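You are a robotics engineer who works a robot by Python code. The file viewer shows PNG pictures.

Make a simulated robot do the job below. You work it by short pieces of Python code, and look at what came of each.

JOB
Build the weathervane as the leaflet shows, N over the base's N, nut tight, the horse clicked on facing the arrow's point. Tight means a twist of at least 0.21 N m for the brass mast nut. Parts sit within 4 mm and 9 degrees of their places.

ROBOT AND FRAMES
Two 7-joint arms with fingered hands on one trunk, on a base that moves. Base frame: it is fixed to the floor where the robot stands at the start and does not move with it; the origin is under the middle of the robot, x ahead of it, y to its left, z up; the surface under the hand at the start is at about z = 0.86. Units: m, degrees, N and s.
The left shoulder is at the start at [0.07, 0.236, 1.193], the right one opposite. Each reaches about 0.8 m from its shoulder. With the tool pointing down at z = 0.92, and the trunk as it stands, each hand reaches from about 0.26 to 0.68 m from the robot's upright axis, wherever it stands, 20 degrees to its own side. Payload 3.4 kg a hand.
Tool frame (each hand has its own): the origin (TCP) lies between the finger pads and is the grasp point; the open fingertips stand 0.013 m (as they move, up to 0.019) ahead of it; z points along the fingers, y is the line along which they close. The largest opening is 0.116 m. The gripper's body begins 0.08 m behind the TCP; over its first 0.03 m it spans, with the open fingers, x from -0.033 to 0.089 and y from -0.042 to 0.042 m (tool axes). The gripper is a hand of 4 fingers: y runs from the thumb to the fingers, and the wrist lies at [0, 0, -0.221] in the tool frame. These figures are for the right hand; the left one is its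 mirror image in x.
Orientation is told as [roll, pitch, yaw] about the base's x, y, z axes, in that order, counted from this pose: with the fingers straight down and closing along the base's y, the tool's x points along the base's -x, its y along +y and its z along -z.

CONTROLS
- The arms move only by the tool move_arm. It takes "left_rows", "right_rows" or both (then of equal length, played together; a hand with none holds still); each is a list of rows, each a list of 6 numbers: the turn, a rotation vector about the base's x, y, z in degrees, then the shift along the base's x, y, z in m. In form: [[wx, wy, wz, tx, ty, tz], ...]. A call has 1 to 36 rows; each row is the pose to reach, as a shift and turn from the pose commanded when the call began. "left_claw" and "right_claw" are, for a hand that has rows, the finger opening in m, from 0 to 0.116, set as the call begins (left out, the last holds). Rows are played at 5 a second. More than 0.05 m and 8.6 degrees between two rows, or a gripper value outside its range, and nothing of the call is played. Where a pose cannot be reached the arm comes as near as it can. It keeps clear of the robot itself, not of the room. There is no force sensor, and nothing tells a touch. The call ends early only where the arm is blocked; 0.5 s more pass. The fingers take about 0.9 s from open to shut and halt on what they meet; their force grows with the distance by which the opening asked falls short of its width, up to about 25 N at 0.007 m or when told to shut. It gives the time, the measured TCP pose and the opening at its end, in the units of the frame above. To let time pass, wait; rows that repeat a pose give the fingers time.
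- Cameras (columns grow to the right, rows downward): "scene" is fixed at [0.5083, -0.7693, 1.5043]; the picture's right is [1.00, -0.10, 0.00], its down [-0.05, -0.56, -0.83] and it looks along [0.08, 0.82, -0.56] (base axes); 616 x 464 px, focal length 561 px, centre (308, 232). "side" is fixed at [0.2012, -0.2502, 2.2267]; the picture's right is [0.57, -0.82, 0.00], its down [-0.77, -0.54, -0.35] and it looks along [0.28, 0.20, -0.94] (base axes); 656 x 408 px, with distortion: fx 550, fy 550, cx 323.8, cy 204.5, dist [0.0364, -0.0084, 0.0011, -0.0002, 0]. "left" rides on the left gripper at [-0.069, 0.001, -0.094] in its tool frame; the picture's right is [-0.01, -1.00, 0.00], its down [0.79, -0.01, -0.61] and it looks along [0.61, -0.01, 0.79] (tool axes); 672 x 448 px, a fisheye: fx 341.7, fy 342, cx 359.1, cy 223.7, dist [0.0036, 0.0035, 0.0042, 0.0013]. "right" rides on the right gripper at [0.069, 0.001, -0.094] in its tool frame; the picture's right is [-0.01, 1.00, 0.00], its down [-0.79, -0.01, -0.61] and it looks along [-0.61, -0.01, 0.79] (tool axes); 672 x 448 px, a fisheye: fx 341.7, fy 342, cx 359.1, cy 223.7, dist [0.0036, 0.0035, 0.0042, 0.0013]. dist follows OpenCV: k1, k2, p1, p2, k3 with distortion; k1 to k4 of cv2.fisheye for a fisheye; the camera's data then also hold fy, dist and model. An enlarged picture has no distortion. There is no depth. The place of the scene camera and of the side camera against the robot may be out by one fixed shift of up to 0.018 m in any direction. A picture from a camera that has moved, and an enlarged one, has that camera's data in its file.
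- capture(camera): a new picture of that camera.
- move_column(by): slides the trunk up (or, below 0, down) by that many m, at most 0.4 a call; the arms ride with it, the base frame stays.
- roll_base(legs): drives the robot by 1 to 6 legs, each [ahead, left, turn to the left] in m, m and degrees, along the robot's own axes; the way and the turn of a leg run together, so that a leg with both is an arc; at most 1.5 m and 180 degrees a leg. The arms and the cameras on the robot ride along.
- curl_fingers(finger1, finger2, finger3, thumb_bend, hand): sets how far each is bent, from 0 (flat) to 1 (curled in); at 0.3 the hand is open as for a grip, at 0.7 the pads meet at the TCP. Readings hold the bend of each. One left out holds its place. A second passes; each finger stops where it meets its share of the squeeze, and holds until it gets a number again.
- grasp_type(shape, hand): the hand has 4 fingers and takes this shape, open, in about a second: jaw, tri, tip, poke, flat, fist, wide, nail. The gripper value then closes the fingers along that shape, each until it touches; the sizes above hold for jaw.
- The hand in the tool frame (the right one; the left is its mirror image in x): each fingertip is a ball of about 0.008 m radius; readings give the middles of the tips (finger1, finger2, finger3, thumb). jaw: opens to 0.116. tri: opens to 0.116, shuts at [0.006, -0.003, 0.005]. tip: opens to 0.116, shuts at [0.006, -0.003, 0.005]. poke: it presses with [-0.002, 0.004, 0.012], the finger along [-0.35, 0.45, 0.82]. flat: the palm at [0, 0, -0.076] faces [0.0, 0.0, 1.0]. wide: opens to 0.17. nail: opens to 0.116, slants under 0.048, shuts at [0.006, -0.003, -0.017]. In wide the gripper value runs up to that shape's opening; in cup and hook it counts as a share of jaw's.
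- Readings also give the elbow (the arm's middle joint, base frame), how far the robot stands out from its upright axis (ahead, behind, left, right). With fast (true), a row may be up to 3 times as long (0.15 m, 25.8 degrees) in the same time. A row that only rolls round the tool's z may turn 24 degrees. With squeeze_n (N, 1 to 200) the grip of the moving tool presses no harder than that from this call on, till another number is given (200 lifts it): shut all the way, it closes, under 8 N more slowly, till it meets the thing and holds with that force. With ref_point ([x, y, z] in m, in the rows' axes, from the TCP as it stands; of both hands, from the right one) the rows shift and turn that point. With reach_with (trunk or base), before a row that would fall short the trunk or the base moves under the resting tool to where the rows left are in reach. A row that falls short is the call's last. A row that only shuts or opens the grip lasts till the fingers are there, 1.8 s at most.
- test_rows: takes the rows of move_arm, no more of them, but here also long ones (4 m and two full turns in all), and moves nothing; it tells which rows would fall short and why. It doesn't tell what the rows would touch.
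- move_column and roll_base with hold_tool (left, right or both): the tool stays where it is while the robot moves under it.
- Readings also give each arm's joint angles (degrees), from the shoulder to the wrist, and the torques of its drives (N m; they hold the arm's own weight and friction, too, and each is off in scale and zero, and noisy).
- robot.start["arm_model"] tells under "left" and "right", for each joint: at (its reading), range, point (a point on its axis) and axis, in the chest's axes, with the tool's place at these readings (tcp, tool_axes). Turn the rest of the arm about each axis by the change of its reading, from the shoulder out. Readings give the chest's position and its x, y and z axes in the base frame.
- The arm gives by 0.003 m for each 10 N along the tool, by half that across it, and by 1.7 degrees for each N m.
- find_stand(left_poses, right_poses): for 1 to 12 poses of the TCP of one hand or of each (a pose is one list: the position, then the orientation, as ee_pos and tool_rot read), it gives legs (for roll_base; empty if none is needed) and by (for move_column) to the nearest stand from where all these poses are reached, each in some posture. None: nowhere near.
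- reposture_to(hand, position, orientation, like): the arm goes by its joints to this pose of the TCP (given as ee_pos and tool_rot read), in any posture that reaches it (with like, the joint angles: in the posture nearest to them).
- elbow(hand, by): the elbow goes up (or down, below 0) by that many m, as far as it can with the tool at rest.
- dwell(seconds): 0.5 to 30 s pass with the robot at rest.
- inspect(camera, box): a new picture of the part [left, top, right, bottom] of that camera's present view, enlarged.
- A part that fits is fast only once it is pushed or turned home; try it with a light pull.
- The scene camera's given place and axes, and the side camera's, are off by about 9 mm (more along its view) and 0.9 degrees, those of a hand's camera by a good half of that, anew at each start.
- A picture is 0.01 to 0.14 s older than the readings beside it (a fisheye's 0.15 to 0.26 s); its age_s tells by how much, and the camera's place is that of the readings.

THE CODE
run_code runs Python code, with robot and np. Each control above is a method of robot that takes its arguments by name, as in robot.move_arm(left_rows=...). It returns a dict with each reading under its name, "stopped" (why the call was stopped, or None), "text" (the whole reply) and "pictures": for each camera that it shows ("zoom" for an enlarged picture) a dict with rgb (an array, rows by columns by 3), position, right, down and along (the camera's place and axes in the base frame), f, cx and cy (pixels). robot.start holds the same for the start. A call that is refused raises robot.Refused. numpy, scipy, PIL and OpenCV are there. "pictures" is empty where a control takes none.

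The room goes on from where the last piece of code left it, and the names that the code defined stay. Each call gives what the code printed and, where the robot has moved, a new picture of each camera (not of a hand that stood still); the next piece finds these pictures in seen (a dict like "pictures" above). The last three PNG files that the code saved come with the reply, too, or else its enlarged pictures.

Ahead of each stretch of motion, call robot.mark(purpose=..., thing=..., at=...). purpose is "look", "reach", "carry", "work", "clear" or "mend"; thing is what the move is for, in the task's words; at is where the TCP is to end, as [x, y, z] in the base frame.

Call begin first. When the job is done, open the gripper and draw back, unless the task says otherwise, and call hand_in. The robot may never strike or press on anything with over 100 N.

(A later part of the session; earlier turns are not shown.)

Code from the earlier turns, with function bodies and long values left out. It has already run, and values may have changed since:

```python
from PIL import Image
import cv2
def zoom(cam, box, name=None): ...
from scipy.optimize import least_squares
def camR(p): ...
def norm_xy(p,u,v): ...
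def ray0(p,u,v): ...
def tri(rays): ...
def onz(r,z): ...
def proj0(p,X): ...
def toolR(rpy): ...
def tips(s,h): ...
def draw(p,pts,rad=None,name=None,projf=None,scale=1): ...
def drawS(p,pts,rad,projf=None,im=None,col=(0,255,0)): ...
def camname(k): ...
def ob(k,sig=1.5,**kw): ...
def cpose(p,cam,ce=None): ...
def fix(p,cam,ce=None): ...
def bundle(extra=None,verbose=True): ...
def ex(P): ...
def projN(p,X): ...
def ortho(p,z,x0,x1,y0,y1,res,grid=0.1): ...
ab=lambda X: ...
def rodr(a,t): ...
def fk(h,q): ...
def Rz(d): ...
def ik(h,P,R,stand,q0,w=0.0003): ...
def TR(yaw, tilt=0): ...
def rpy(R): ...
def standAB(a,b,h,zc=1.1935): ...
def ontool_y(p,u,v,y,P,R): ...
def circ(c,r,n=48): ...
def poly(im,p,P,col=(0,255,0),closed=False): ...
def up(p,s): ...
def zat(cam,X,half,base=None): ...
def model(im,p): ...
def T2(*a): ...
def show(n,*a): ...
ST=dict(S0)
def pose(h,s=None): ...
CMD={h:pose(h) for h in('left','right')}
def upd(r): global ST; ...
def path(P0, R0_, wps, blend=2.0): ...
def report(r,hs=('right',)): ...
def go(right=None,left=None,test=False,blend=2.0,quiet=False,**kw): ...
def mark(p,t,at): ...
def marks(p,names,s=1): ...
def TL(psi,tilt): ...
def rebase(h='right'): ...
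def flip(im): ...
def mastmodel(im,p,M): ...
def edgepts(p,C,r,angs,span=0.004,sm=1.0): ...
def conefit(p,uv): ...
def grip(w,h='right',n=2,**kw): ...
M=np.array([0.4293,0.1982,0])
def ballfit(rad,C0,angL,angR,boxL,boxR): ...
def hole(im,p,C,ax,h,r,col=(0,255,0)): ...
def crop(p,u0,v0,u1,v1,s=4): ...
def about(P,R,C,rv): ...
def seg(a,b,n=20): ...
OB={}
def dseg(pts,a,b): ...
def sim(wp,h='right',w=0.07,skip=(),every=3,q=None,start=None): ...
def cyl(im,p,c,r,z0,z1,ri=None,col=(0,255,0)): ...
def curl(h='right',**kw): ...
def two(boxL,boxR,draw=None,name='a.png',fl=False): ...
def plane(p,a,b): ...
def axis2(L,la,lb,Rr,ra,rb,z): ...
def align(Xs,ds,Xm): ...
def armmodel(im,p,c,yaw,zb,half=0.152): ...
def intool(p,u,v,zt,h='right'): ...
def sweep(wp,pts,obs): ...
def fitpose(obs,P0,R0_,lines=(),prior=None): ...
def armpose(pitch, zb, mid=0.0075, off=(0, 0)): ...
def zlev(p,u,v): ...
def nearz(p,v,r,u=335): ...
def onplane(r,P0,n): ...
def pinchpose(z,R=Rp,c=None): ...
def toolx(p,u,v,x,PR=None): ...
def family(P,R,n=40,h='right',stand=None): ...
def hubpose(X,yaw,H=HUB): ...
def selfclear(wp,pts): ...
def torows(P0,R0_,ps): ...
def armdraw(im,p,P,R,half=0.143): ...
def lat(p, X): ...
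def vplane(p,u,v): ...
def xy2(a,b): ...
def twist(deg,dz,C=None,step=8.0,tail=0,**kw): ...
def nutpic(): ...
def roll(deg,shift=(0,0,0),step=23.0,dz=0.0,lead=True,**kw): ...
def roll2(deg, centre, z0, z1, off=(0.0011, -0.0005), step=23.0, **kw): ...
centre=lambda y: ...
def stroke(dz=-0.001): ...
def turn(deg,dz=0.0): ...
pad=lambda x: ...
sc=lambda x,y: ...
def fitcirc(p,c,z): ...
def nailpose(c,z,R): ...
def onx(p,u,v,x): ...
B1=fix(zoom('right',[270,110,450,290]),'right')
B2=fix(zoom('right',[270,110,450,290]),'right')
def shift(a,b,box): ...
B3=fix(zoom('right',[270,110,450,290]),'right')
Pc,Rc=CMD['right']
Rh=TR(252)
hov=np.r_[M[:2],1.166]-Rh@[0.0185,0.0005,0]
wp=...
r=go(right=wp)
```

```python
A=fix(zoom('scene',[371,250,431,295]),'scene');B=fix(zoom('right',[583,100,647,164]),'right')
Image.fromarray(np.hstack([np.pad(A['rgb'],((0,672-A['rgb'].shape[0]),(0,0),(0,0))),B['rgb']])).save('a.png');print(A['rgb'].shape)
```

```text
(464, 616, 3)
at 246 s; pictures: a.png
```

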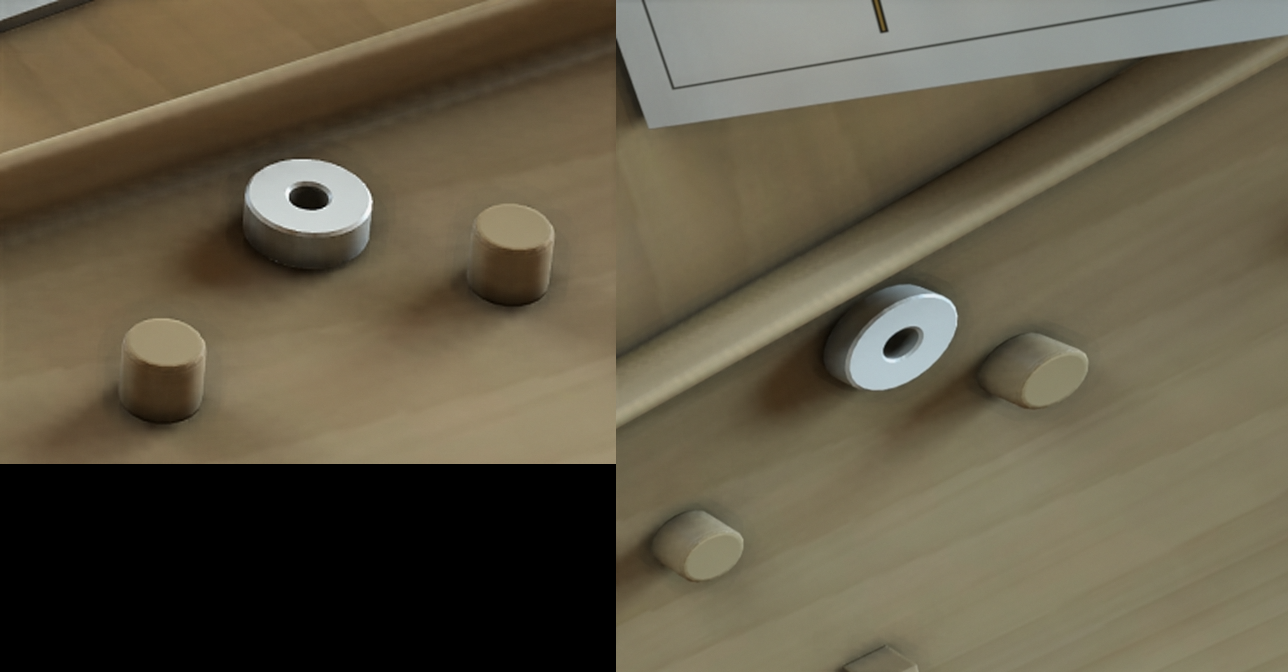

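```python
def T2(a,b): 
    X,e=tri([ray0(A,*a),ray0(B,b[0]-616,b[1])]);return X,e[0]
w=T2((309,196),(901,342));d1=T2((514,228),(1056,381));d2=T2((164,343),(715,557));print(w,d1,d2)
ws=onz(ray0(A,309,196),0.8712);d1s=onz(ray0(A,514,228),0.875);d2s=onz(ray0(A,164,343),0.875);print(ws,d1s,d2s)
rim=[onz(ray0(A,u,v),0.879) for u,v in((0,158),(250,75),(480,2))];print(np.round(rim,4))
fl=[onz(ray0(A,u,v),0.8635) for u,v in((20,222),(250,143),(600,25))];print(np.round(fl,4))
ut=Rz(19.4)@[1,0,0];vt=Rz(19.4)@[0,1,0]
for n,X in(('d1',d1s),('d2',d2s),('rim',rim[1]),('foot',fl[1]),('leafc',np.array([0.689,0.075,0])),('sq',np.array([0.758,-0.084,0]))): print(n,round((X-ws)@ut,4),round((X-ws)@vt,4))
p=fix(seen['scene'],'scene')
print([onz(ray0(p,u,v),0.861).round(3) for u,v in((364,254),(442,226))],[((onz(ray0(p,u,v),0.861)-ws)@np.c_[ut,vt]).round(3) for u,v in((364,254),(442,226))])
```

```text
(array([0.7412, 0.0141, 0.8713]), 0.0002442352090402156) (array([ 0.7726, -0.004 ,  0.8756]), 5.181418607246023e-05) (array([ 0.7067, -0.0272,  0.8757]), 0.00017736641626155873)
[0.7415 0.0144 0.8712] [ 0.773  -0.0032  0.875 ] [ 0.7067 -0.0266  0.875 ]
[[0.6878 0.0217 0.879 ]
 [0.7363 0.0401 0.879 ]
 [0.7823 0.0566 0.879 ]]
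[[0.6923 0.0228 0.8635]
 [0.7374 0.0403 0.8635]
 [0.809  0.0675 0.8635]]
d1 0.0238 -0.0271
d2 -0.0464 -0.0271
rim 0.0036 0.0259
foot 0.0048 0.0257
leafc -0.0294 0.0746
sq -0.0171 -0.0983
[array([0.686, 0.08 , 0.861]), array([0.86 , 0.155, 0.861])] [array([-0.03 ,  0.081]), array([0.158, 0.094])]
at 246 s; pictures: none, as the robot has not moved
```

```python
W1=np.array([0.7415,0.0144,0.8735]);D1=np.array([0.773,-0.0032,0.8775]);D2=np.array([0.7067,-0.0266,0.8775])
def pegpts(c,r=0.007): return np.vstack([circ([c[0],c[1],z],r,24) for z in np.arange(0.866,c[2]+1e-4,0.0019)]+[circ(c,r*0.5,12),[c]])
rimp=np.array([W1*[1,1,0]+ut*u+vt*v+[0,0,z] for u in np.arange(-0.12,0.12,0.002) for v,z in((0.0257,0.868),(0.0257,0.872),(0.0257,0.876),(0.026,0.881),(0.031,0.881),(0.032,0.875))])
le=np.array([np.array([0.689,0.075,0.866])*(1-t)+np.array([0.827,0.134,1.126])*t+s*np.array([-0.387,0.922,0]) for t in np.linspace(0,1,40) for s in np.arange(0,0.1,0.01)])
OBS={'d1':pegpts(D1),'d2':pegpts(D2),'rim':rimp,'leaf':le,'sq':pegpts(np.array([0.758,-0.084,0.881]),0.007)}
def handcaps(P,R,w):
    t=lambda x,y,z:P+R@[x,y,z];c={'wrist':(t(0,0,-0.221),t(0,0,-0.221),0.055),'hand':(t(0,0,-0.221),t(0,0,-0.11),0.042),'cam':(t(0.04,0,-0.11),t(0.075,0,-0.108),0.02),'box':(t(-0.04,0,-0.1),t(-0.04,0,-0.115),0.016)}
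    for x in(-0.019,0.019):
        for s in(-1,1):
            b=-0.0012 if x<0 else 0;y=w/2+0.008
            c[f'd{x}{s}']=(t(x,s*y+b,0.005),t(x,s*(y+0.0113)+b,-0.011),0.0083);c[f'm{x}{s}']=(t(x,s*(y+0.0113)+b,-0.011),t(x,s*0.052+b,-0.038),0.0105)
    return c
def clear(P,R,w,obs=OBS):
    c=handcaps(P,R,w);return {o:min((round(float(dseg(p,a,b)-r),4),n) for n,(a,b,r) in c.items()) for o,p in obs.items()}
res=[]
for yaw in range(0,360,3):
    for x,sg in((0.019,1),(-0.019,-1)):
        for tl in(0,5,10,15,20):
            R=TR(yaw,sg*tl);P=np.r_[W1[:2],0.875]-R@[x,-0.0012*(x<0),0.005];c=clear(P,R,0.027)
            m=min(v[0]-(0.012 if o=='leaf' else 0) for o,v in c.items());res.append((m,yaw,x,tl,c))
for tl in(0,5,10,15,20):
    for x in(0.019,-0.019):
        b=max([r_ for r_ in res if r_[3]==tl and r_[2]==x],key=lambda r_:r_[0]);print(b)
```

```text
(0.0012, 327, 0.019, 0, {'d1': (0.0028, 'd-0.0191'), 'd2': (0.0096, 'm0.019-1'), 'rim': (0.0012, 'd0.0191'), 'leaf': (0.047, 'm0.0191'), 'sq': (0.0322, 'm-0.019-1')})
(0.0012, 147, -0.019, 0, {'d1': (0.0028, 'd0.019-1'), 'd2': (0.0096, 'm-0.0191'), 'rim': (0.0012, 'd-0.019-1'), 'leaf': (0.047, 'm-0.019-1'), 'sq': (0.0322, 'm0.0191')})
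(0.0009, 324, 0.019, 5, {'d1': (0.0009, 'd-0.0191'), 'd2': (0.009, 'm0.019-1'), 'rim': (0.0012, 'm0.0191'), 'leaf': (0.0461, 'm0.0191'), 'sq': (0.0349, 'm-0.019-1')})
(0.0014, 99, -0.019, 5, {'d1': (0.0019, 'd0.019-1'), 'd2': (0.0014, 'd0.0191'), 'rim': (0.0107, 'm-0.0191'), 'leaf': (0.0394, 'box'), 'sq': (0.0496, 'd0.019-1')})
(0.0012, 150, 0.019, 10, {'d1': (0.0265, 'd0.019-1'), 'd2': (0.0108, 'm0.0191'), 'rim': (0.0012, 'd0.019-1'), 'leaf': (0.0141, 'm-0.019-1'), 'sq': (0.055, 'm0.0191')})
(0.0026, 99, -0.019, 10, {'d1': (0.0026, 'd0.019-1'), 'd2': (0.0033, 'd0.0191'), 'rim': (0.0094, 'm-0.0191'), 'leaf': (0.0304, 'box'), 'sq': (0.0501, 'd0.019-1')})
(0.0018, 147, 0.019, 15, {'d1': (0.0255, 'd0.019-1'), 'd2': (0.0104, 'm0.0191'), 'rim': (0.0018, 'd-0.0191'), 'leaf': (0.0202, 'm-0.019-1'), 'sq': (0.054, 'm0.0191')})
(0.0038, 99, -0.019, 15, {'d1': (0.0038, 'd0.019-1'), 'd2': (0.0051, 'd0.0191'), 'rim': (0.0081, 'm-0.0191'), 'leaf': (0.0214, 'box'), 'sq': (0.051, 'd0.019-1')})
(0.0032, 147, 0.019, 20, {'d1': (0.0255, 'd0.019-1'), 'd2': (0.0107, 'm0.0191'), 'rim': (0.0032, 'm0.019-1'), 'leaf': (0.0239, 'm-0.019-1'), 'sq': (0.051, 'm0.0191')})
(0.0034, 105, -0.019, 20, {'d1': (0.0034, 'd0.019-1'), 'd2': (0.0101, 'd0.0191'), 'rim': (0.0097, 'm-0.0191'), 'leaf': (0.0155, 'box'), 'sq': (0.0504, 'd0.0191')})
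at 246 s; pictures: none, as the robot has not moved
```

```python
FAR=np.array([-0.019,-0.0012,0.005])
Rw=TR(99,-12)
def farpose(c,z,R): return np.r_[c[:2],z]-R@FAR
mark('mend','white washer',farpose(W1,0.875,Rw))
Pc,Rc=CMD['right']
wp=[(Pc+[0.005,-0.005,0.03],Rc,0.025),(np.r_[0.53,0.09,1.19],TR(200),0.045,8.2),(np.r_[0.68,-0.02,1.07],TR(135,-6),0.045,8.2),(farpose(W1,0.95,Rw)+[0,-0.012,0],Rw,0.04,8.2),(farpose(W1,0.905,Rw),Rw,0.02)]
q=sim(wp,w=0.027,every=3)
ps=path(Pc,Rc,wp);print([clear(P,R,0.027,{'leaf':OB['leaf']})['leaf'] for P,R in ps[-10:]])
go(right=wp,test=True)
```

```text
0 [0.424 0.18  1.172] [117.  21. -97.  66. -67. 103. -47.] 0.0 elb [ 0.53 -0.1   1.32]
3 [0.455 0.153 1.194] [121.  27. -98.  71. -66. 105. -35.] 0.0 elb [ 0.55 -0.12  1.33]
6 [0.502 0.114 1.192] [ 124.   38. -100.   80.  -66.  105.  -13.] 0.0 elb [ 0.58 -0.16  1.32]
9 [0.552 0.074 1.173] [ 125.   50. -102.   89.  -69.  106.    7.] 0.0 elb [ 0.61 -0.21  1.3 ]
12 [0.607 0.034 1.129] [ 123.   62. -105.   96.  -76.  105.   26.] 0.0 elb [ 0.64 -0.25  1.27]
15 [ 0.662 -0.007  1.085] [ 120.   72. -107.   99.  -83.  104.   42.] 0.0 elb [ 0.65 -0.29  1.24]
18 [ 0.708 -0.018  1.021] [ 114.   72. -112.   92.  -87.   99.   57.] 0.0 elb [ 0.65 -0.29  1.23]
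21 [ 0.742 -0.013  0.952] [ 105.   66. -116.   78.  -86.   91.   69.] 0.0 elb [ 0.65 -0.26  1.22]
24 [ 0.743 -0.003  0.914] [  99.   62. -116.   73.  -85.   85.   69.] 0.0 elb [ 0.64 -0.24  1.21]
{'horse': (np.float64(0.144), 'f-0.0191', 18), 'mast': (np.float64(0.013), 'f0.019-1', 0), 'leaf': (np.float64(0.036), 'box', 24), 'arrow': (np.float64(0.163), 'f0.019-1', 21), 'lefthand': (np.float64(0.103), 'f-0.019-1', 0), 'nsM': (np.float64(0.067), 'f-0.019-1', 10), 'ewM': (np.float64(0.078), 'f-0.019-1', 0)}
[(0.1317, 'm0.019-1'), (0.1175, 'm-0.019-1'), (0.0984, 'm-0.019-1'), (0.0819, 'm-0.019-1'), (0.0738, 'm-0.019-1'), (0.0751, 'm-0.019-1'), (0.0607, 'box'), (0.0483, 'box'), (0.0398, 'box'), (0.0367, 'box')]
25 rows: every row is in reach
right fingertips at the last pose, as now bent (base frame): [[0.731, -0.021, 0.935], [0.725, 0.016, 0.927], [0.754, 0.02, 0.927], [0.76, -0.016, 0.935]]
at 246 s; pictures: scene, side
```

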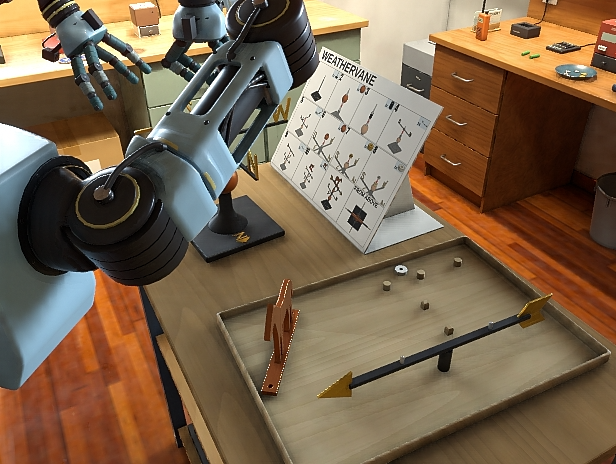

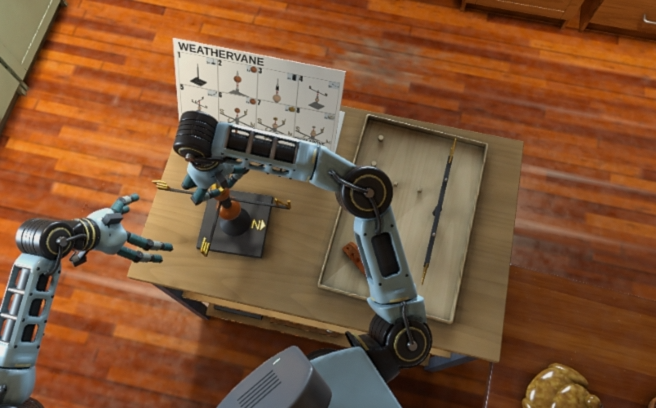

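```python
r=upd(robot.grasp_type(shape='jaw',hand='right'))
wp[-1]=(farpose(W1,0.892,Rw),Rw,0.018)
r=go(right=wp,right_claw=0.027,squeeze_n=200)
print(r['right_fingertips']);print(tips(ST,'right'))
B=fix(zoom('right',[240,110,480,350]),'right');im=B['rgb'].copy()
cyl(im,B,W1,0.011,0.8635,0.8715,0.0035);cyl(im,B,D1,0.007,0.8635,0.8755);cyl(im,B,D2,0.007,0.8635,0.8755)
Image.fromarray(im).save('a.png')
```

```text
t 253.8 stopped: None chest [0.1312, -0.27, 1.1934]
right [0.7428, -0.004, 0.9021] [0.1, 11.9, 99.1] grip 0.0256 | err mm [-0.3 -0.9  1.3] q [103.3, 61.5, -123.6, 74.1, -81.8, 82.0, 69.2] tq [10.29, -2.45, 5.23, -1.66, -0.07, 0.21, 0.02]
[[0.0196, 0.021, 0.0038], [-0.0192, 0.0213, 0.0047], [-0.0191, -0.0213, 0.0047], [0.0193, -0.0215, 0.0043]]
[[ 0.7252 -0.027   0.9025]
 [ 0.7189  0.0102  0.8936]
 [ 0.761   0.0169  0.8935]
 [ 0.7672 -0.0201  0.9018]]
at 254 s; pictures: scene, right, side, a.png
```

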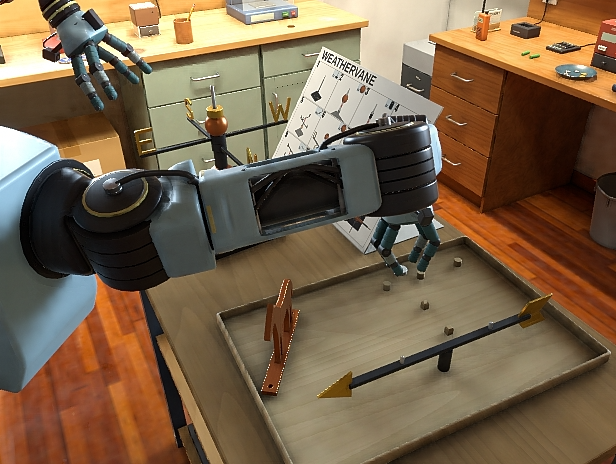

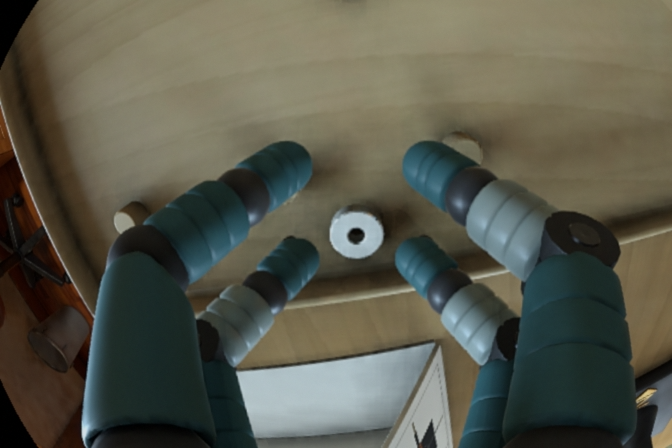

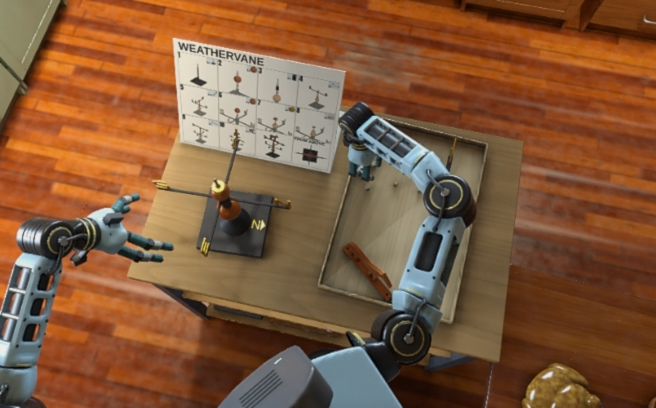

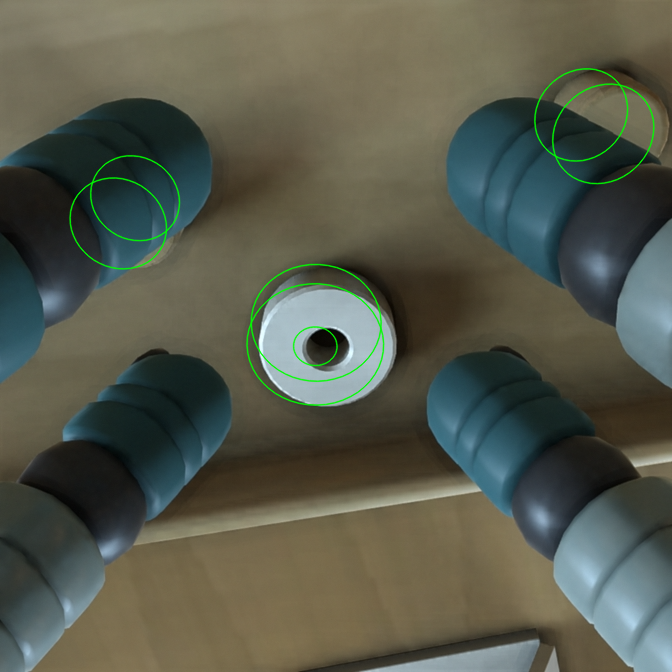

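```python
Pc,Rc=CMD['right'];d99=Rz(99)@[1,0,0]
r=go(right=[(Pc+0.0005*d99+[0,0,-0.012],Rc,0.008),(Pc+0.0005*d99+[0,0,-0.018],Rc,0.004)],blend=1.5)
print(tips(ST,'right'))
B0=fix(zoom('right',[290,190,430,330]),'right')
Image.fromarray(B0['rgb']).save('a.png')
```

```text
t 255.2 stopped: None chest [0.1312, -0.27, 1.1934]
right [0.7426, -0.0022, 0.8838] [0.1, 12.0, 99.1] grip 0.0256 | err mm [-0.4  0.4  1. ] q [100.8, 60.5, -123.6, 72.9, -81.6, 79.8, 69.2] tq [10.35, -1.03, 4.95, -1.2, -0.16, 0.14, 0.01]
[[ 0.725  -0.0252  0.8842]
 [ 0.7187  0.012   0.8752]
 [ 0.7608  0.0186  0.8752]
 [ 0.767  -0.0183  0.8836]]
at 255 s; pictures: scene, right, side, a.png
```

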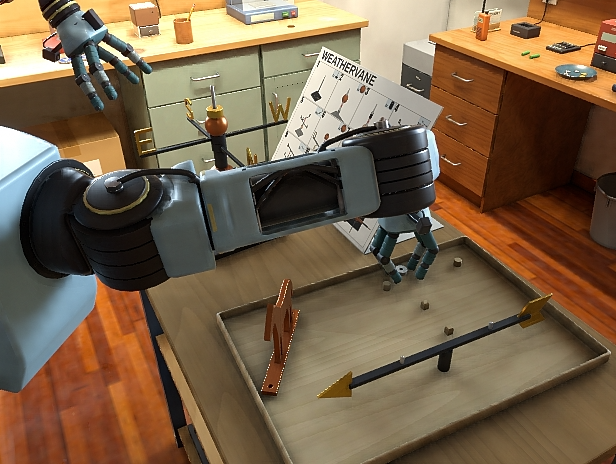

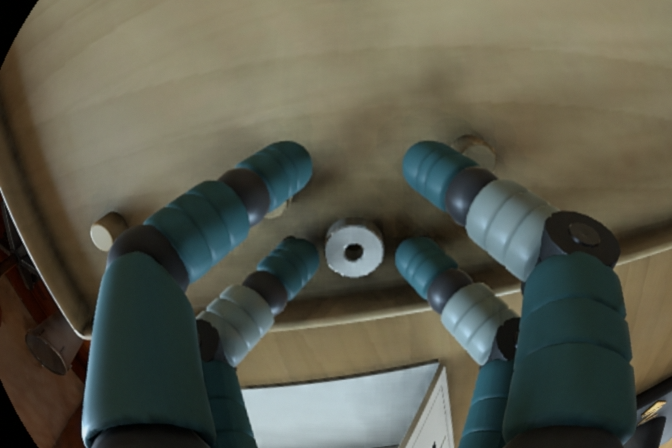

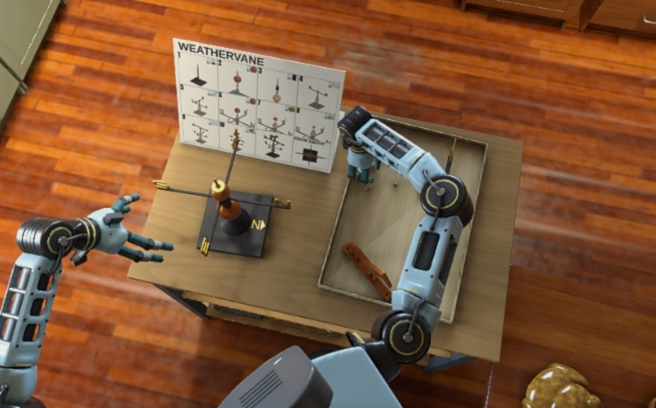

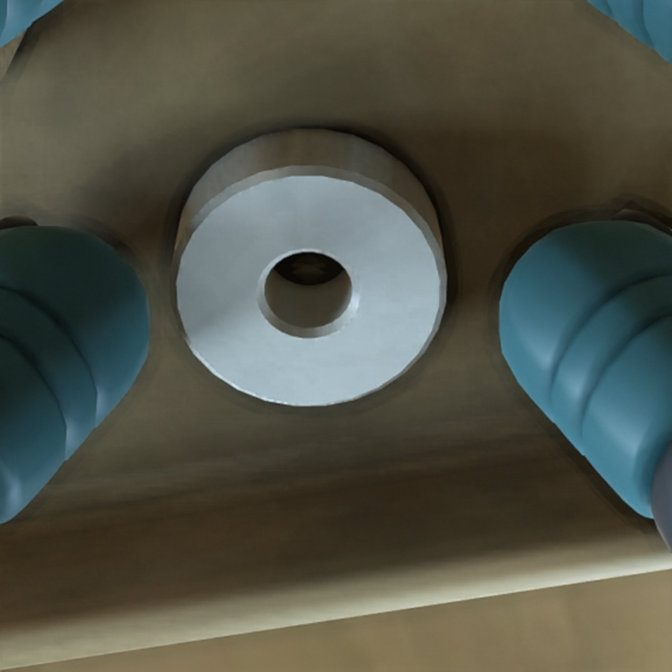

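```python
A2=fix(zoom('scene',[376,251,428,290]),'scene');im=cv2.convertScaleAbs(A2['rgb'],alpha=1.5)
Image.fromarray(cv2.resize(im,None,fx=1.6,fy=1.6,interpolation=cv2.INTER_CUBIC)).save('a.png');print(ST['right_joint torques'])
```

```text
[10.35, -1.03, 4.95, -1.2, -0.16, 0.14, 0.01]
at 255 s; pictures: a.png
```

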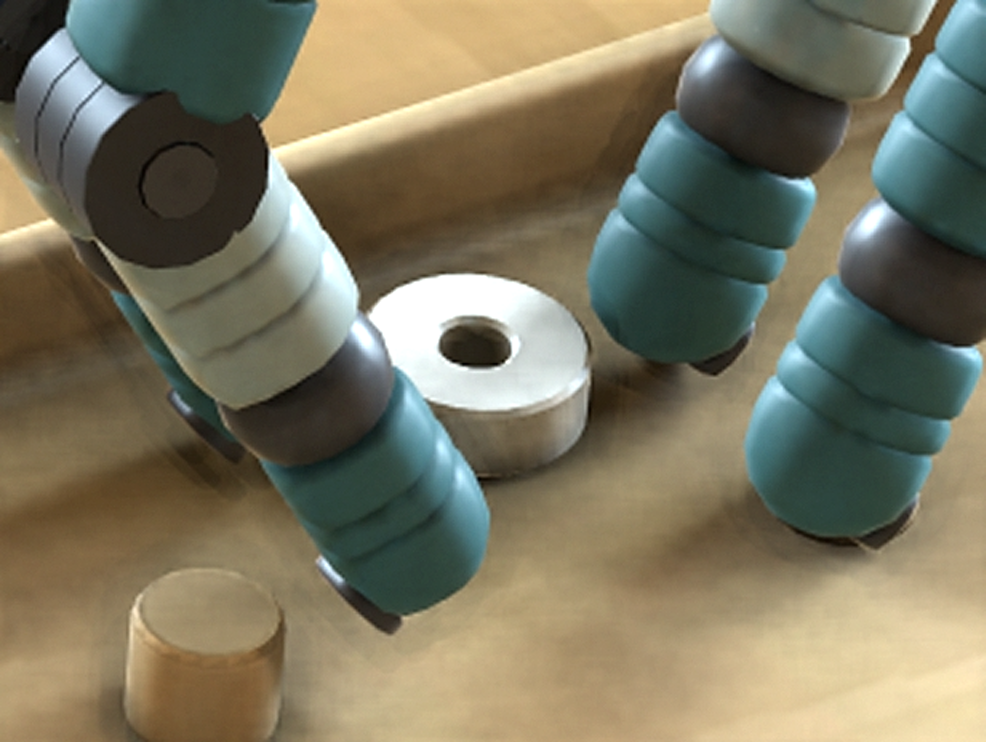

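```python
wt,e1=tri([ray0(A2,478/1.6,342/1.6),ray0(B0,309,293)]);ft,e2=tri([ray0(A2,671/1.6,281/1.6),ray0(B0,50,323)])
P,R=pose('right');print(wt,e1,ft,e2,'rel (far dir, y dir, z)',(ft-wt)@d99,(ft-wt)@R[:,1],(ft-wt)[2])
```

```text
[0.7406 0.0115 0.8738] [0.00027668219484849405, 0.00027668219484863423] [0.76   0.0161 0.8757] [0.0003450335473718886, 0.0003450335473720141] rel (far dir, y dir, z) 0.0015106181244060807 -0.019913916096732213 0.0018721055331025749
at 255 s; pictures: none, as the robot has not moved
```

```python
Pc,Rc=CMD['right']
r=go(right=[(Pc-0.0014*d99-0.0011*Rc[:,1]+[0,0,-0.0007],Rc,0.002)],blend=1.0)
r=grip(0.018,squeeze_n=3,n=3)
B1=fix(zoom('right',[290,190,430,330]),'right');A3=fix(zoom('scene',[376,251,428,290]),'scene')
Image.fromarray(np.hstack([B1['rgb'],cv2.resize(A3['rgb'],(892,672))])).save('a.png');print(tips(ST,'right'))
```

```text
t 256.0 stopped: None chest [0.1307, -0.2701, 1.1935]
right [0.7432, -0.003, 0.8838] [0.1, 11.8, 99.1] grip 0.0256 | err mm [-1.1  0.8  1.7] q [100.7, 60.8, -123.6, 73.0, -81.7, 79.6, 69.0] tq [9.33, -0.98, 4.29, -1.82, -0.23, 0.3, -0.03]
grip 0.0177 None [[0.0196, 0.0157, 0.0032], [-0.0188, 0.0181, 0.0047], [-0.0196, -0.016, 0.0056], [0.0189, -0.016, 0.0044]] [0.65, 0.63, 0.64, 0.64]
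[[ 0.731  -0.0251  0.885 ]
 [ 0.7228  0.0113  0.8757]
 [ 0.7563  0.0173  0.8746]
 [ 0.7623 -0.0196  0.8837]]
at 258 s; pictures: scene, right, side, a.png
```

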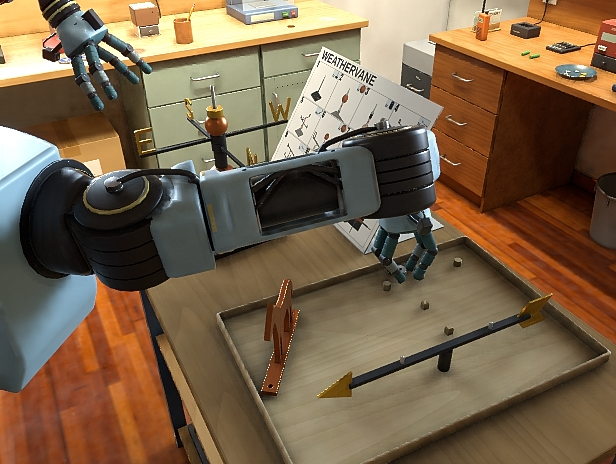

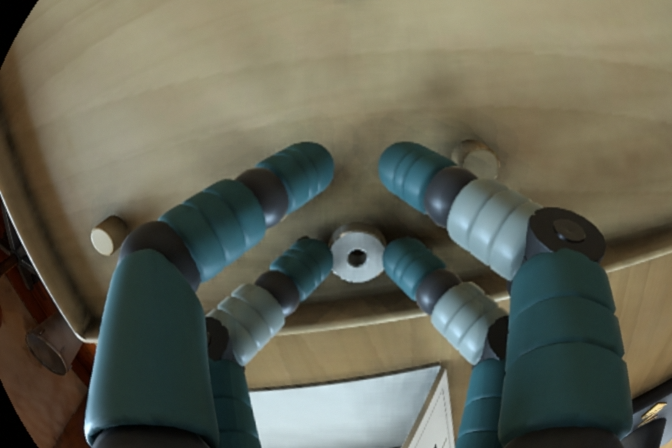

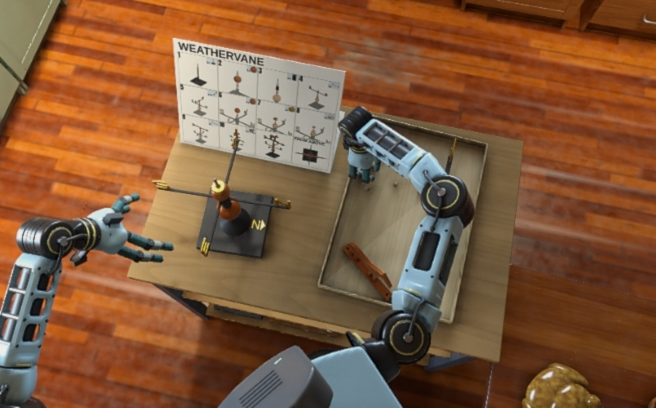

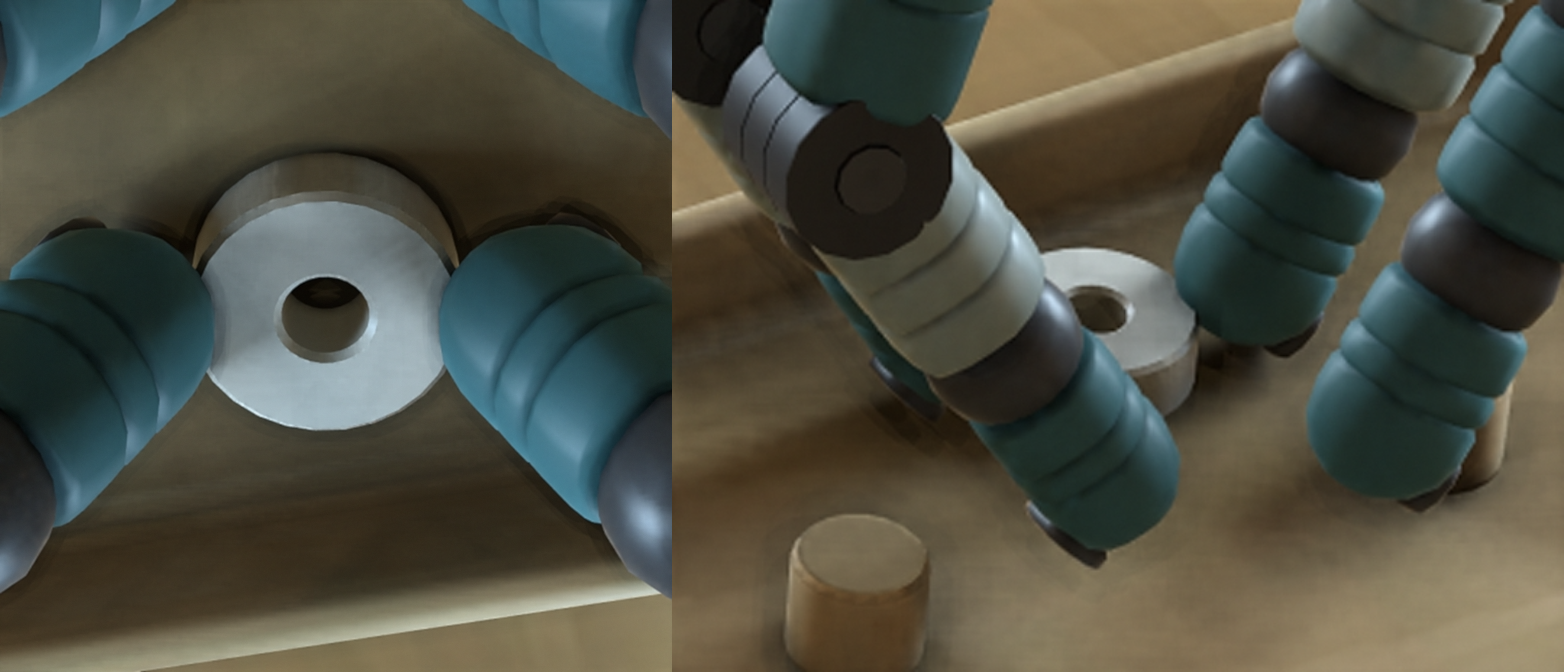

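```python
Pc,Rc=CMD['right'];Pg=Pc.copy();dd=np.r_[(D1-W1)[:2],0]+[-0.0008,0.0005,0]
r=go(right=[(Pc+[0,0,0.018],Rc,0.008),(Pc+dd+[0,0,0.018],Rc,0.014),(Pc+dd+[0,0,0.0148],Rc,0.004)],blend=1.3)
B2=fix(zoom('right',[290,190,430,330]),'right');A3=fix(zoom('scene',[395,251,447,290]),'scene')
Image.fromarray(np.hstack([B2['rgb'],cv2.resize(cv2.convertScaleAbs(A3['rgb'],alpha=1.4),(892,672))])).save('a.png');print(tips(ST,'right'))
```

```text
t 259.4 stopped: None chest [0.1313, -0.2701, 1.1934]
right [0.774, -0.0199, 0.8984] [0.2, 11.9, 99.1] grip 0.0176 | err mm [-1.   1.   1.5] q [101.8, 63.2, -122.8, 69.3, -82.2, 81.9, 63.3] tq [10.11, -2.1, 4.85, -1.8, -0.2, 0.12, -0.04]
[[ 0.76   -0.0422  0.8985]
 [ 0.7537 -0.0053  0.8893]
 [ 0.7869  0.0004  0.8888]
 [ 0.7945 -0.0368  0.8973]]
at 259 s; pictures: scene, right, side, a.png
```

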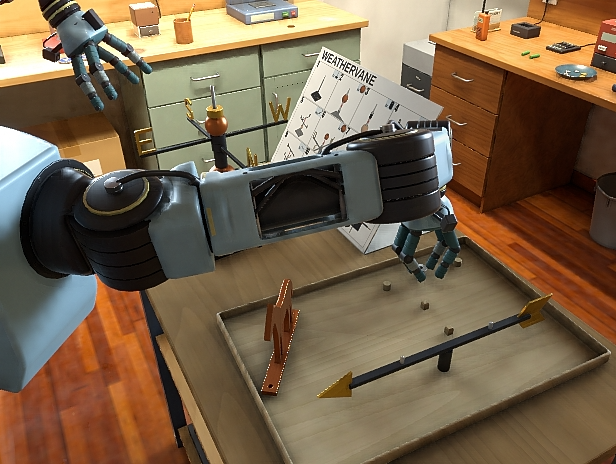

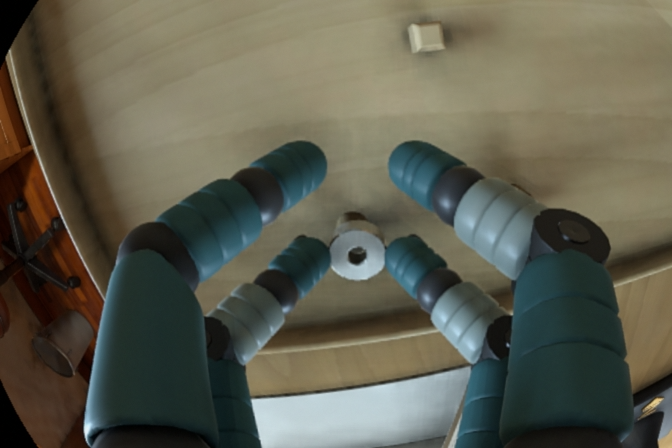

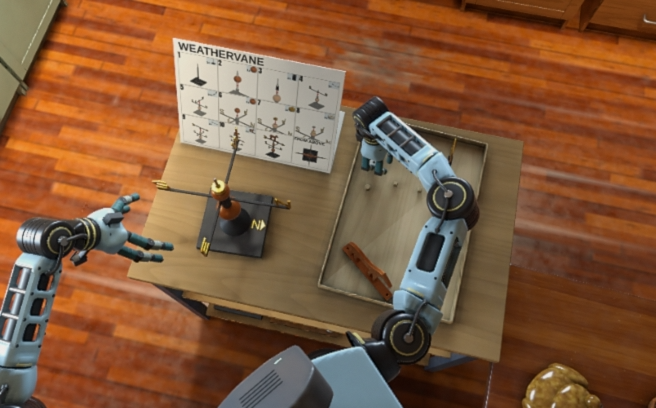

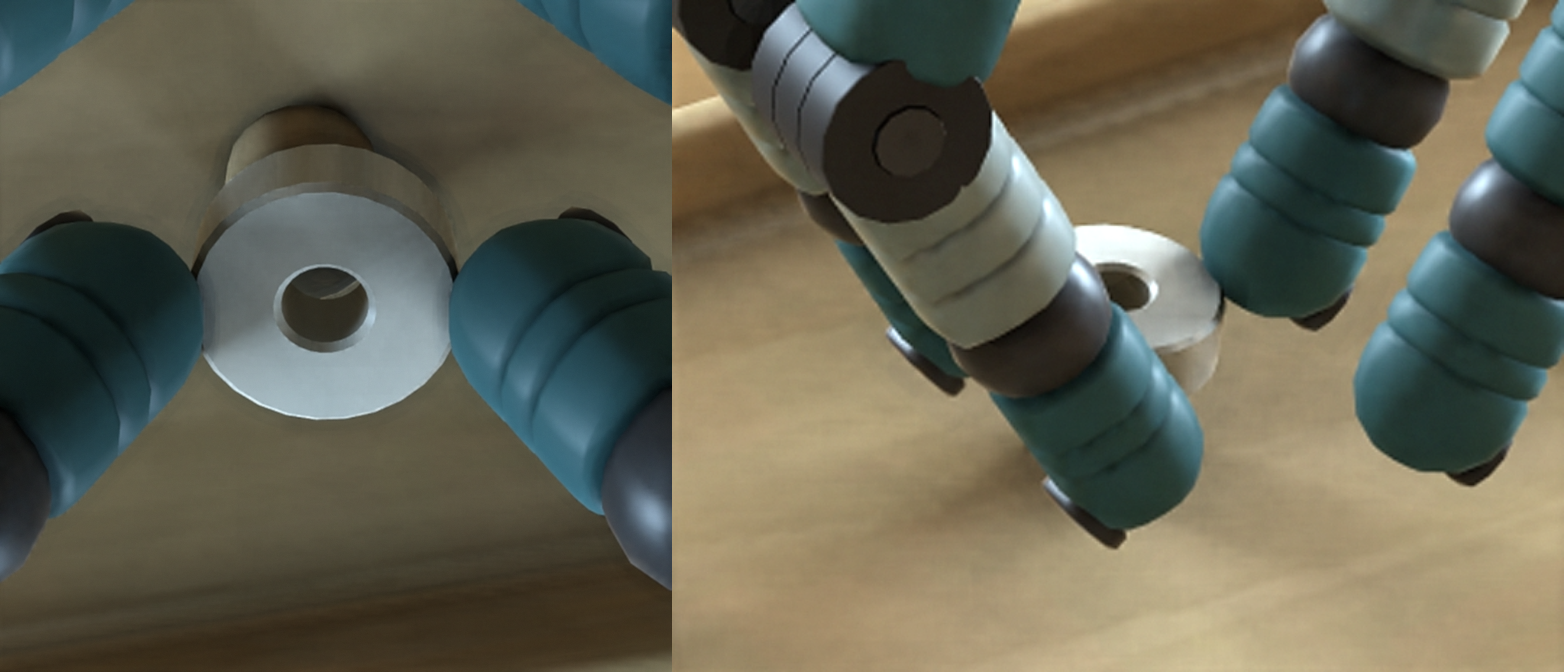

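```python
P,R=pose('right')
k3=616/892
wt,e=tri([ray0(A3,(1122-672)*k3,287*k3),ray0(B2,325,308)]);print('washer top',wt,e)
pb=np.array([onz(ray0(B2,u,v),0.8658) for u,v in((231,152),(250,122),(280,107),(315,103),(345,112),(368,138))])
s=least_squares(lambda c:np.linalg.norm(pb[:,:2]-c,axis=1)-0.007,wt[:2]);print(s.x,s.fun)
off=np.r_[s.x-wt[:2],0];print('peg-washer',off,off@d99,off@R[:,1],'gap',wt[2]-0.008-0.8778)
im=B2['rgb'].copy();cyl(im,B2,s.x,0.007,0.8658,0.8778);cyl(im,B2,wt,0.011,wt[2]-0.008,wt[2],0.0035,col=(255,0,0));Image.fromarray(im).save('a.png')
```

```text
washer top [ 0.7711 -0.0057  0.8874] [0.00034378483673188064, 0.0003437848367319285]
[ 0.773  -0.0064] [-0.0001  0.     -0.0001  0.0001  0.0002 -0.0002]
peg-washer [ 0.0019 -0.0007  0.    ] -0.0009823009709181104 -0.0017672576468285356 gap 0.0015586205324029656
at 259 s; pictures: a.png
```

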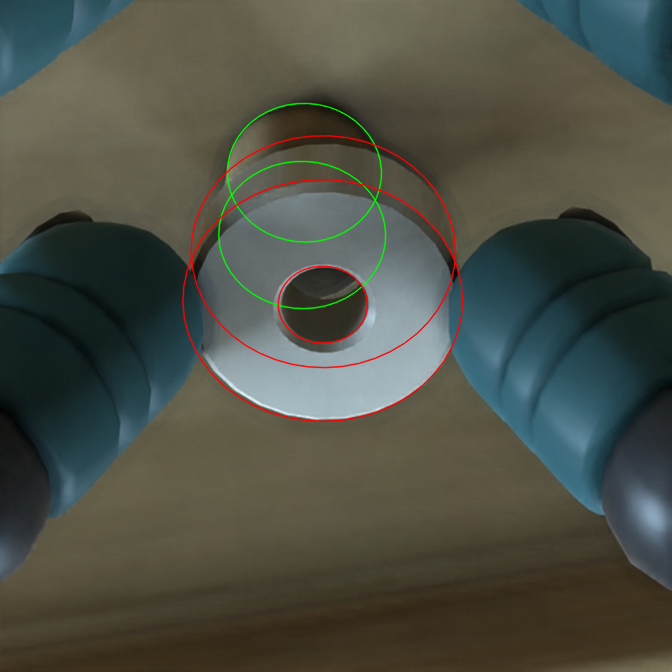

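```python
Pc,Rc=CMD['right'];P1=Pc+[0.0017,-0.0007,-0.0024]
r=go(right=[(P1,Rc,0.002)],blend=1.0)
C1=P1+Rc@[-0.019,0,0.005]
grip(0.030,n=1,squeeze_n=200)
Rw=TR(99);tg=pinchpose(0.8803,Rw,C1+0.0005*d99*0)
print(C1,tg,clear(tg+[0,0,0.001],Rw,0.03,{k:OBS[k] for k in('d2','rim','leaf','sq')}))
r=go(right=[(tg,Rw,0.012,4.0)],blend=1.5)
B2=fix(zoom('right',[280,90,440,250]),'right');A3=fix(zoom('scene',[395,251,447,290]),'scene')
Image.fromarray(np.hstack([B2['rgb'],cv2.resize(cv2.convertScaleAbs(A3['rgb'],alpha=1.4),(892,672))])).save('a.png');print(tips(ST,'right'))
```

```text
t 260.1 stopped: None chest [0.1311, -0.2701, 1.1935]
right [0.7759, -0.0224, 0.8967] [0.1, 11.9, 99.1] grip 0.0176 | err mm [-0.8 -0.8  2.2] q [101.3, 63.0, -122.8, 68.8, -82.1, 81.5, 63.0] tq [9.76, -2.23, 4.86, -1.73, -0.08, 0.08, -0.04]
grip 0.0305 None [[0.0181, 0.023, 0.0043], [-0.019, 0.0241, 0.0037], [-0.0189, -0.024, 0.0037], [0.0194, -0.0236, 0.0044]] [0.6, 0.59, 0.59, 0.6]
[ 0.7739 -0.0043  0.8857] [0.771  0.0145 0.8853] {'d2': (0.0259, 'm0.0191'), 'rim': (0.0048, 'd-0.0191'), 'leaf': (0.0337, 'box'), 'sq': (0.0611, 'd0.0191')}
t 262.1 stopped: None chest [0.1313, -0.2702, 1.1934]
right [0.7706, 0.0143, 0.886] [0.0, 0.2, 98.9] grip 0.0305 | err mm [-0.4 -0.2  0.7] q [98.8, 65.3, -119.3, 70.2, -79.0, 71.3, 62.0] tq [9.95, -1.14, 5.46, -1.12, -0.07, 0.01, 0.02]
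[[ 0.7507 -0.0072  0.8818]
 [ 0.7452  0.0294  0.8813]
 [ 0.7914  0.0367  0.8822]
 [ 0.7969 -0.0012  0.8817]]
at 262 s; pictures: scene, right, side, a.png
```

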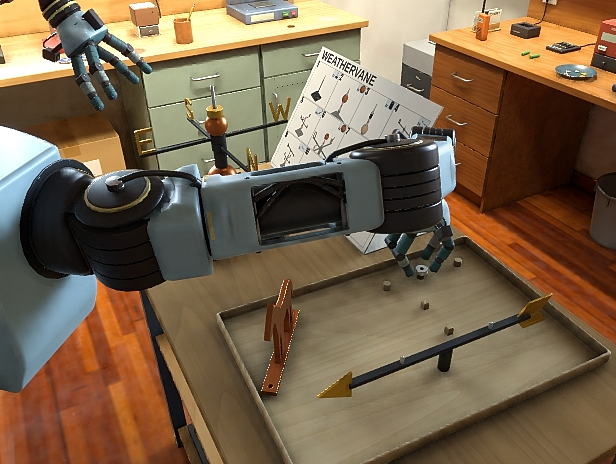

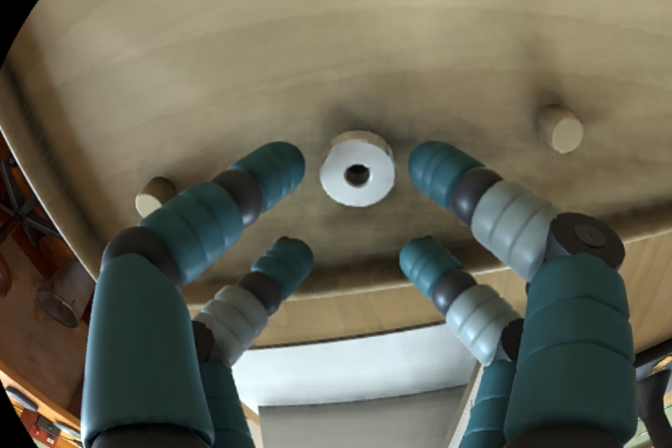

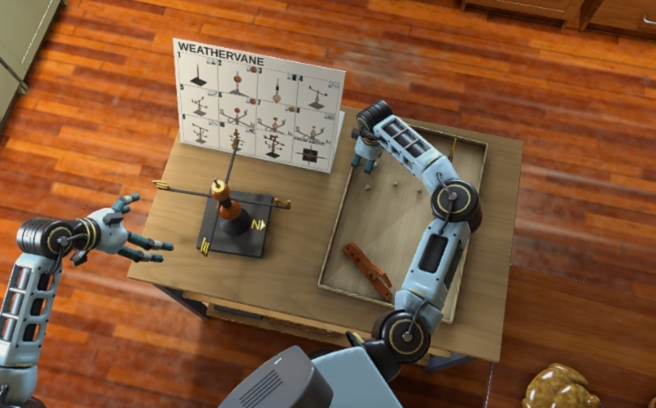

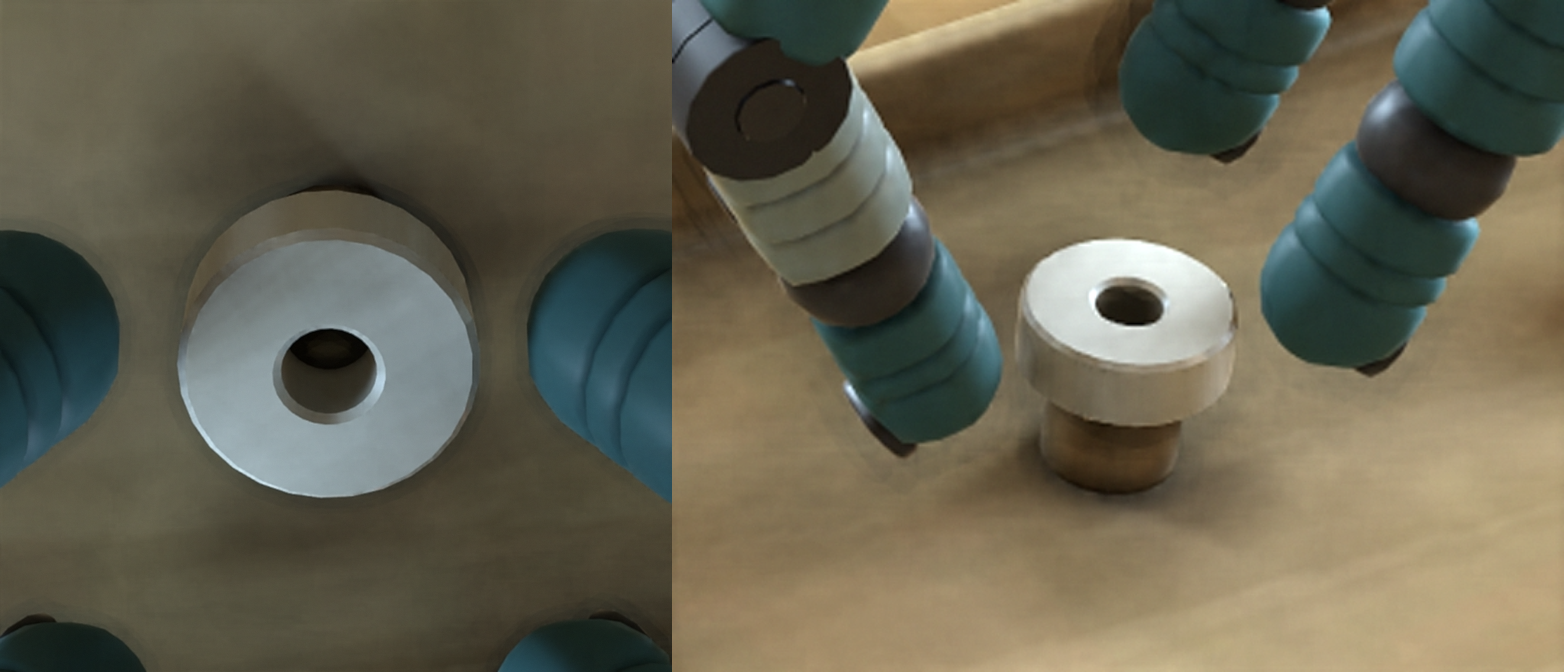

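```python
s3=lambda x,y:((x-672)*k3,y*k3)
wt,e=tri([ray0(A3,*s3(1129,303)),ray0(B2,329,374)]);f1,e1=tri([ray0(A3,*s3(1336,292)),ray0(B2,13,337)]);f2,e2=tri([ray0(A3,*s3(926,367)),ray0(B2,634,335)])
P,R=pose('right');print(wt,e,e1,e2)
for f in(f1,f2,(f1+f2)/2): print((R.T@(f-wt)).round(4))
```

```text
[ 0.7722 -0.0054  0.8849] [0.0002740487932303016, 0.00027404879323045294] [7.946898480460869e-06, 7.946898480403e-06] [9.079874331038357e-07, 9.079874331472248e-07]
[ 0.0016 -0.0227  0.0023]
[0.0013 0.0223 0.0028]
[ 0.0014 -0.0002  0.0026]
at 262 s; pictures: none, as the robot has not moved
```

```python
Pc,Rc=CMD['right']
r=go(right=[(Pc+0.0014*d99+[0,0,-0.0018],Rc,0.002)],blend=1.0)
grip(0.016,squeeze_n=8)
B0=fix(zoom('right',[280,90,440,250]),'right')
Pc,Rc=CMD['right'];mark('carry','white washer',np.r_[M[:2],1.133])
r=go(right=[(Pc+[0,-0.002,0.012],Rc,0.008)],blend=1.3)
B2=fix(zoom('right',[280,90,440,250]),'right');A3=fix(zoom('scene',[395,246,447,285]),'scene')
Image.fromarray(np.hstack([B0['rgb'],B2['rgb'],cv2.resize(cv2.convertScaleAbs(A3['rgb'],alpha=1.4),(892,672))])).save('a.png');print(r['right_fingertips'])
```

```text
t 263.0 stopped: None chest [0.1313, -0.2701, 1.1934]
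right [0.7703, 0.0139, 0.884] [0.0, 0.1, 98.9] grip 0.0305 | err mm [-0.5 -1.9  0.5] q [98.6, 65.1, -119.2, 70.1, -78.9, 71.1, 62.0] tq [10.84, -0.87, 5.17, -1.12, -0.12, -0.02, 0.04]
grip 0.0165 None [[0.0185, 0.0169, 0.0036], [-0.0196, 0.0113, 0.0035], [-0.019, -0.0122, 0.003], [0.0193, -0.0156, 0.0056]] [0.64, 0.68, 0.68, 0.64]
t 266.0 stopped: None chest [0.1313, -0.2701, 1.1934]
right [0.7713, 0.0139, 0.896] [0.0, 0.0, 98.8] grip 0.0149 | err mm [0.5 0.1 0.5] q [100.1, 66.1, -118.8, 71.2, -79.5, 72.8, 62.3] tq [10.72, -1.26, 5.35, -1.3, -0.04, 0.08, -0.01]
[[0.0191, 0.0179, 0.0051], [-0.0188, 0.0136, 0.0035], [-0.0185, -0.0139, 0.0041], [0.0193, -0.0156, 0.0056]]
at 266 s; pictures: scene, right, side
```

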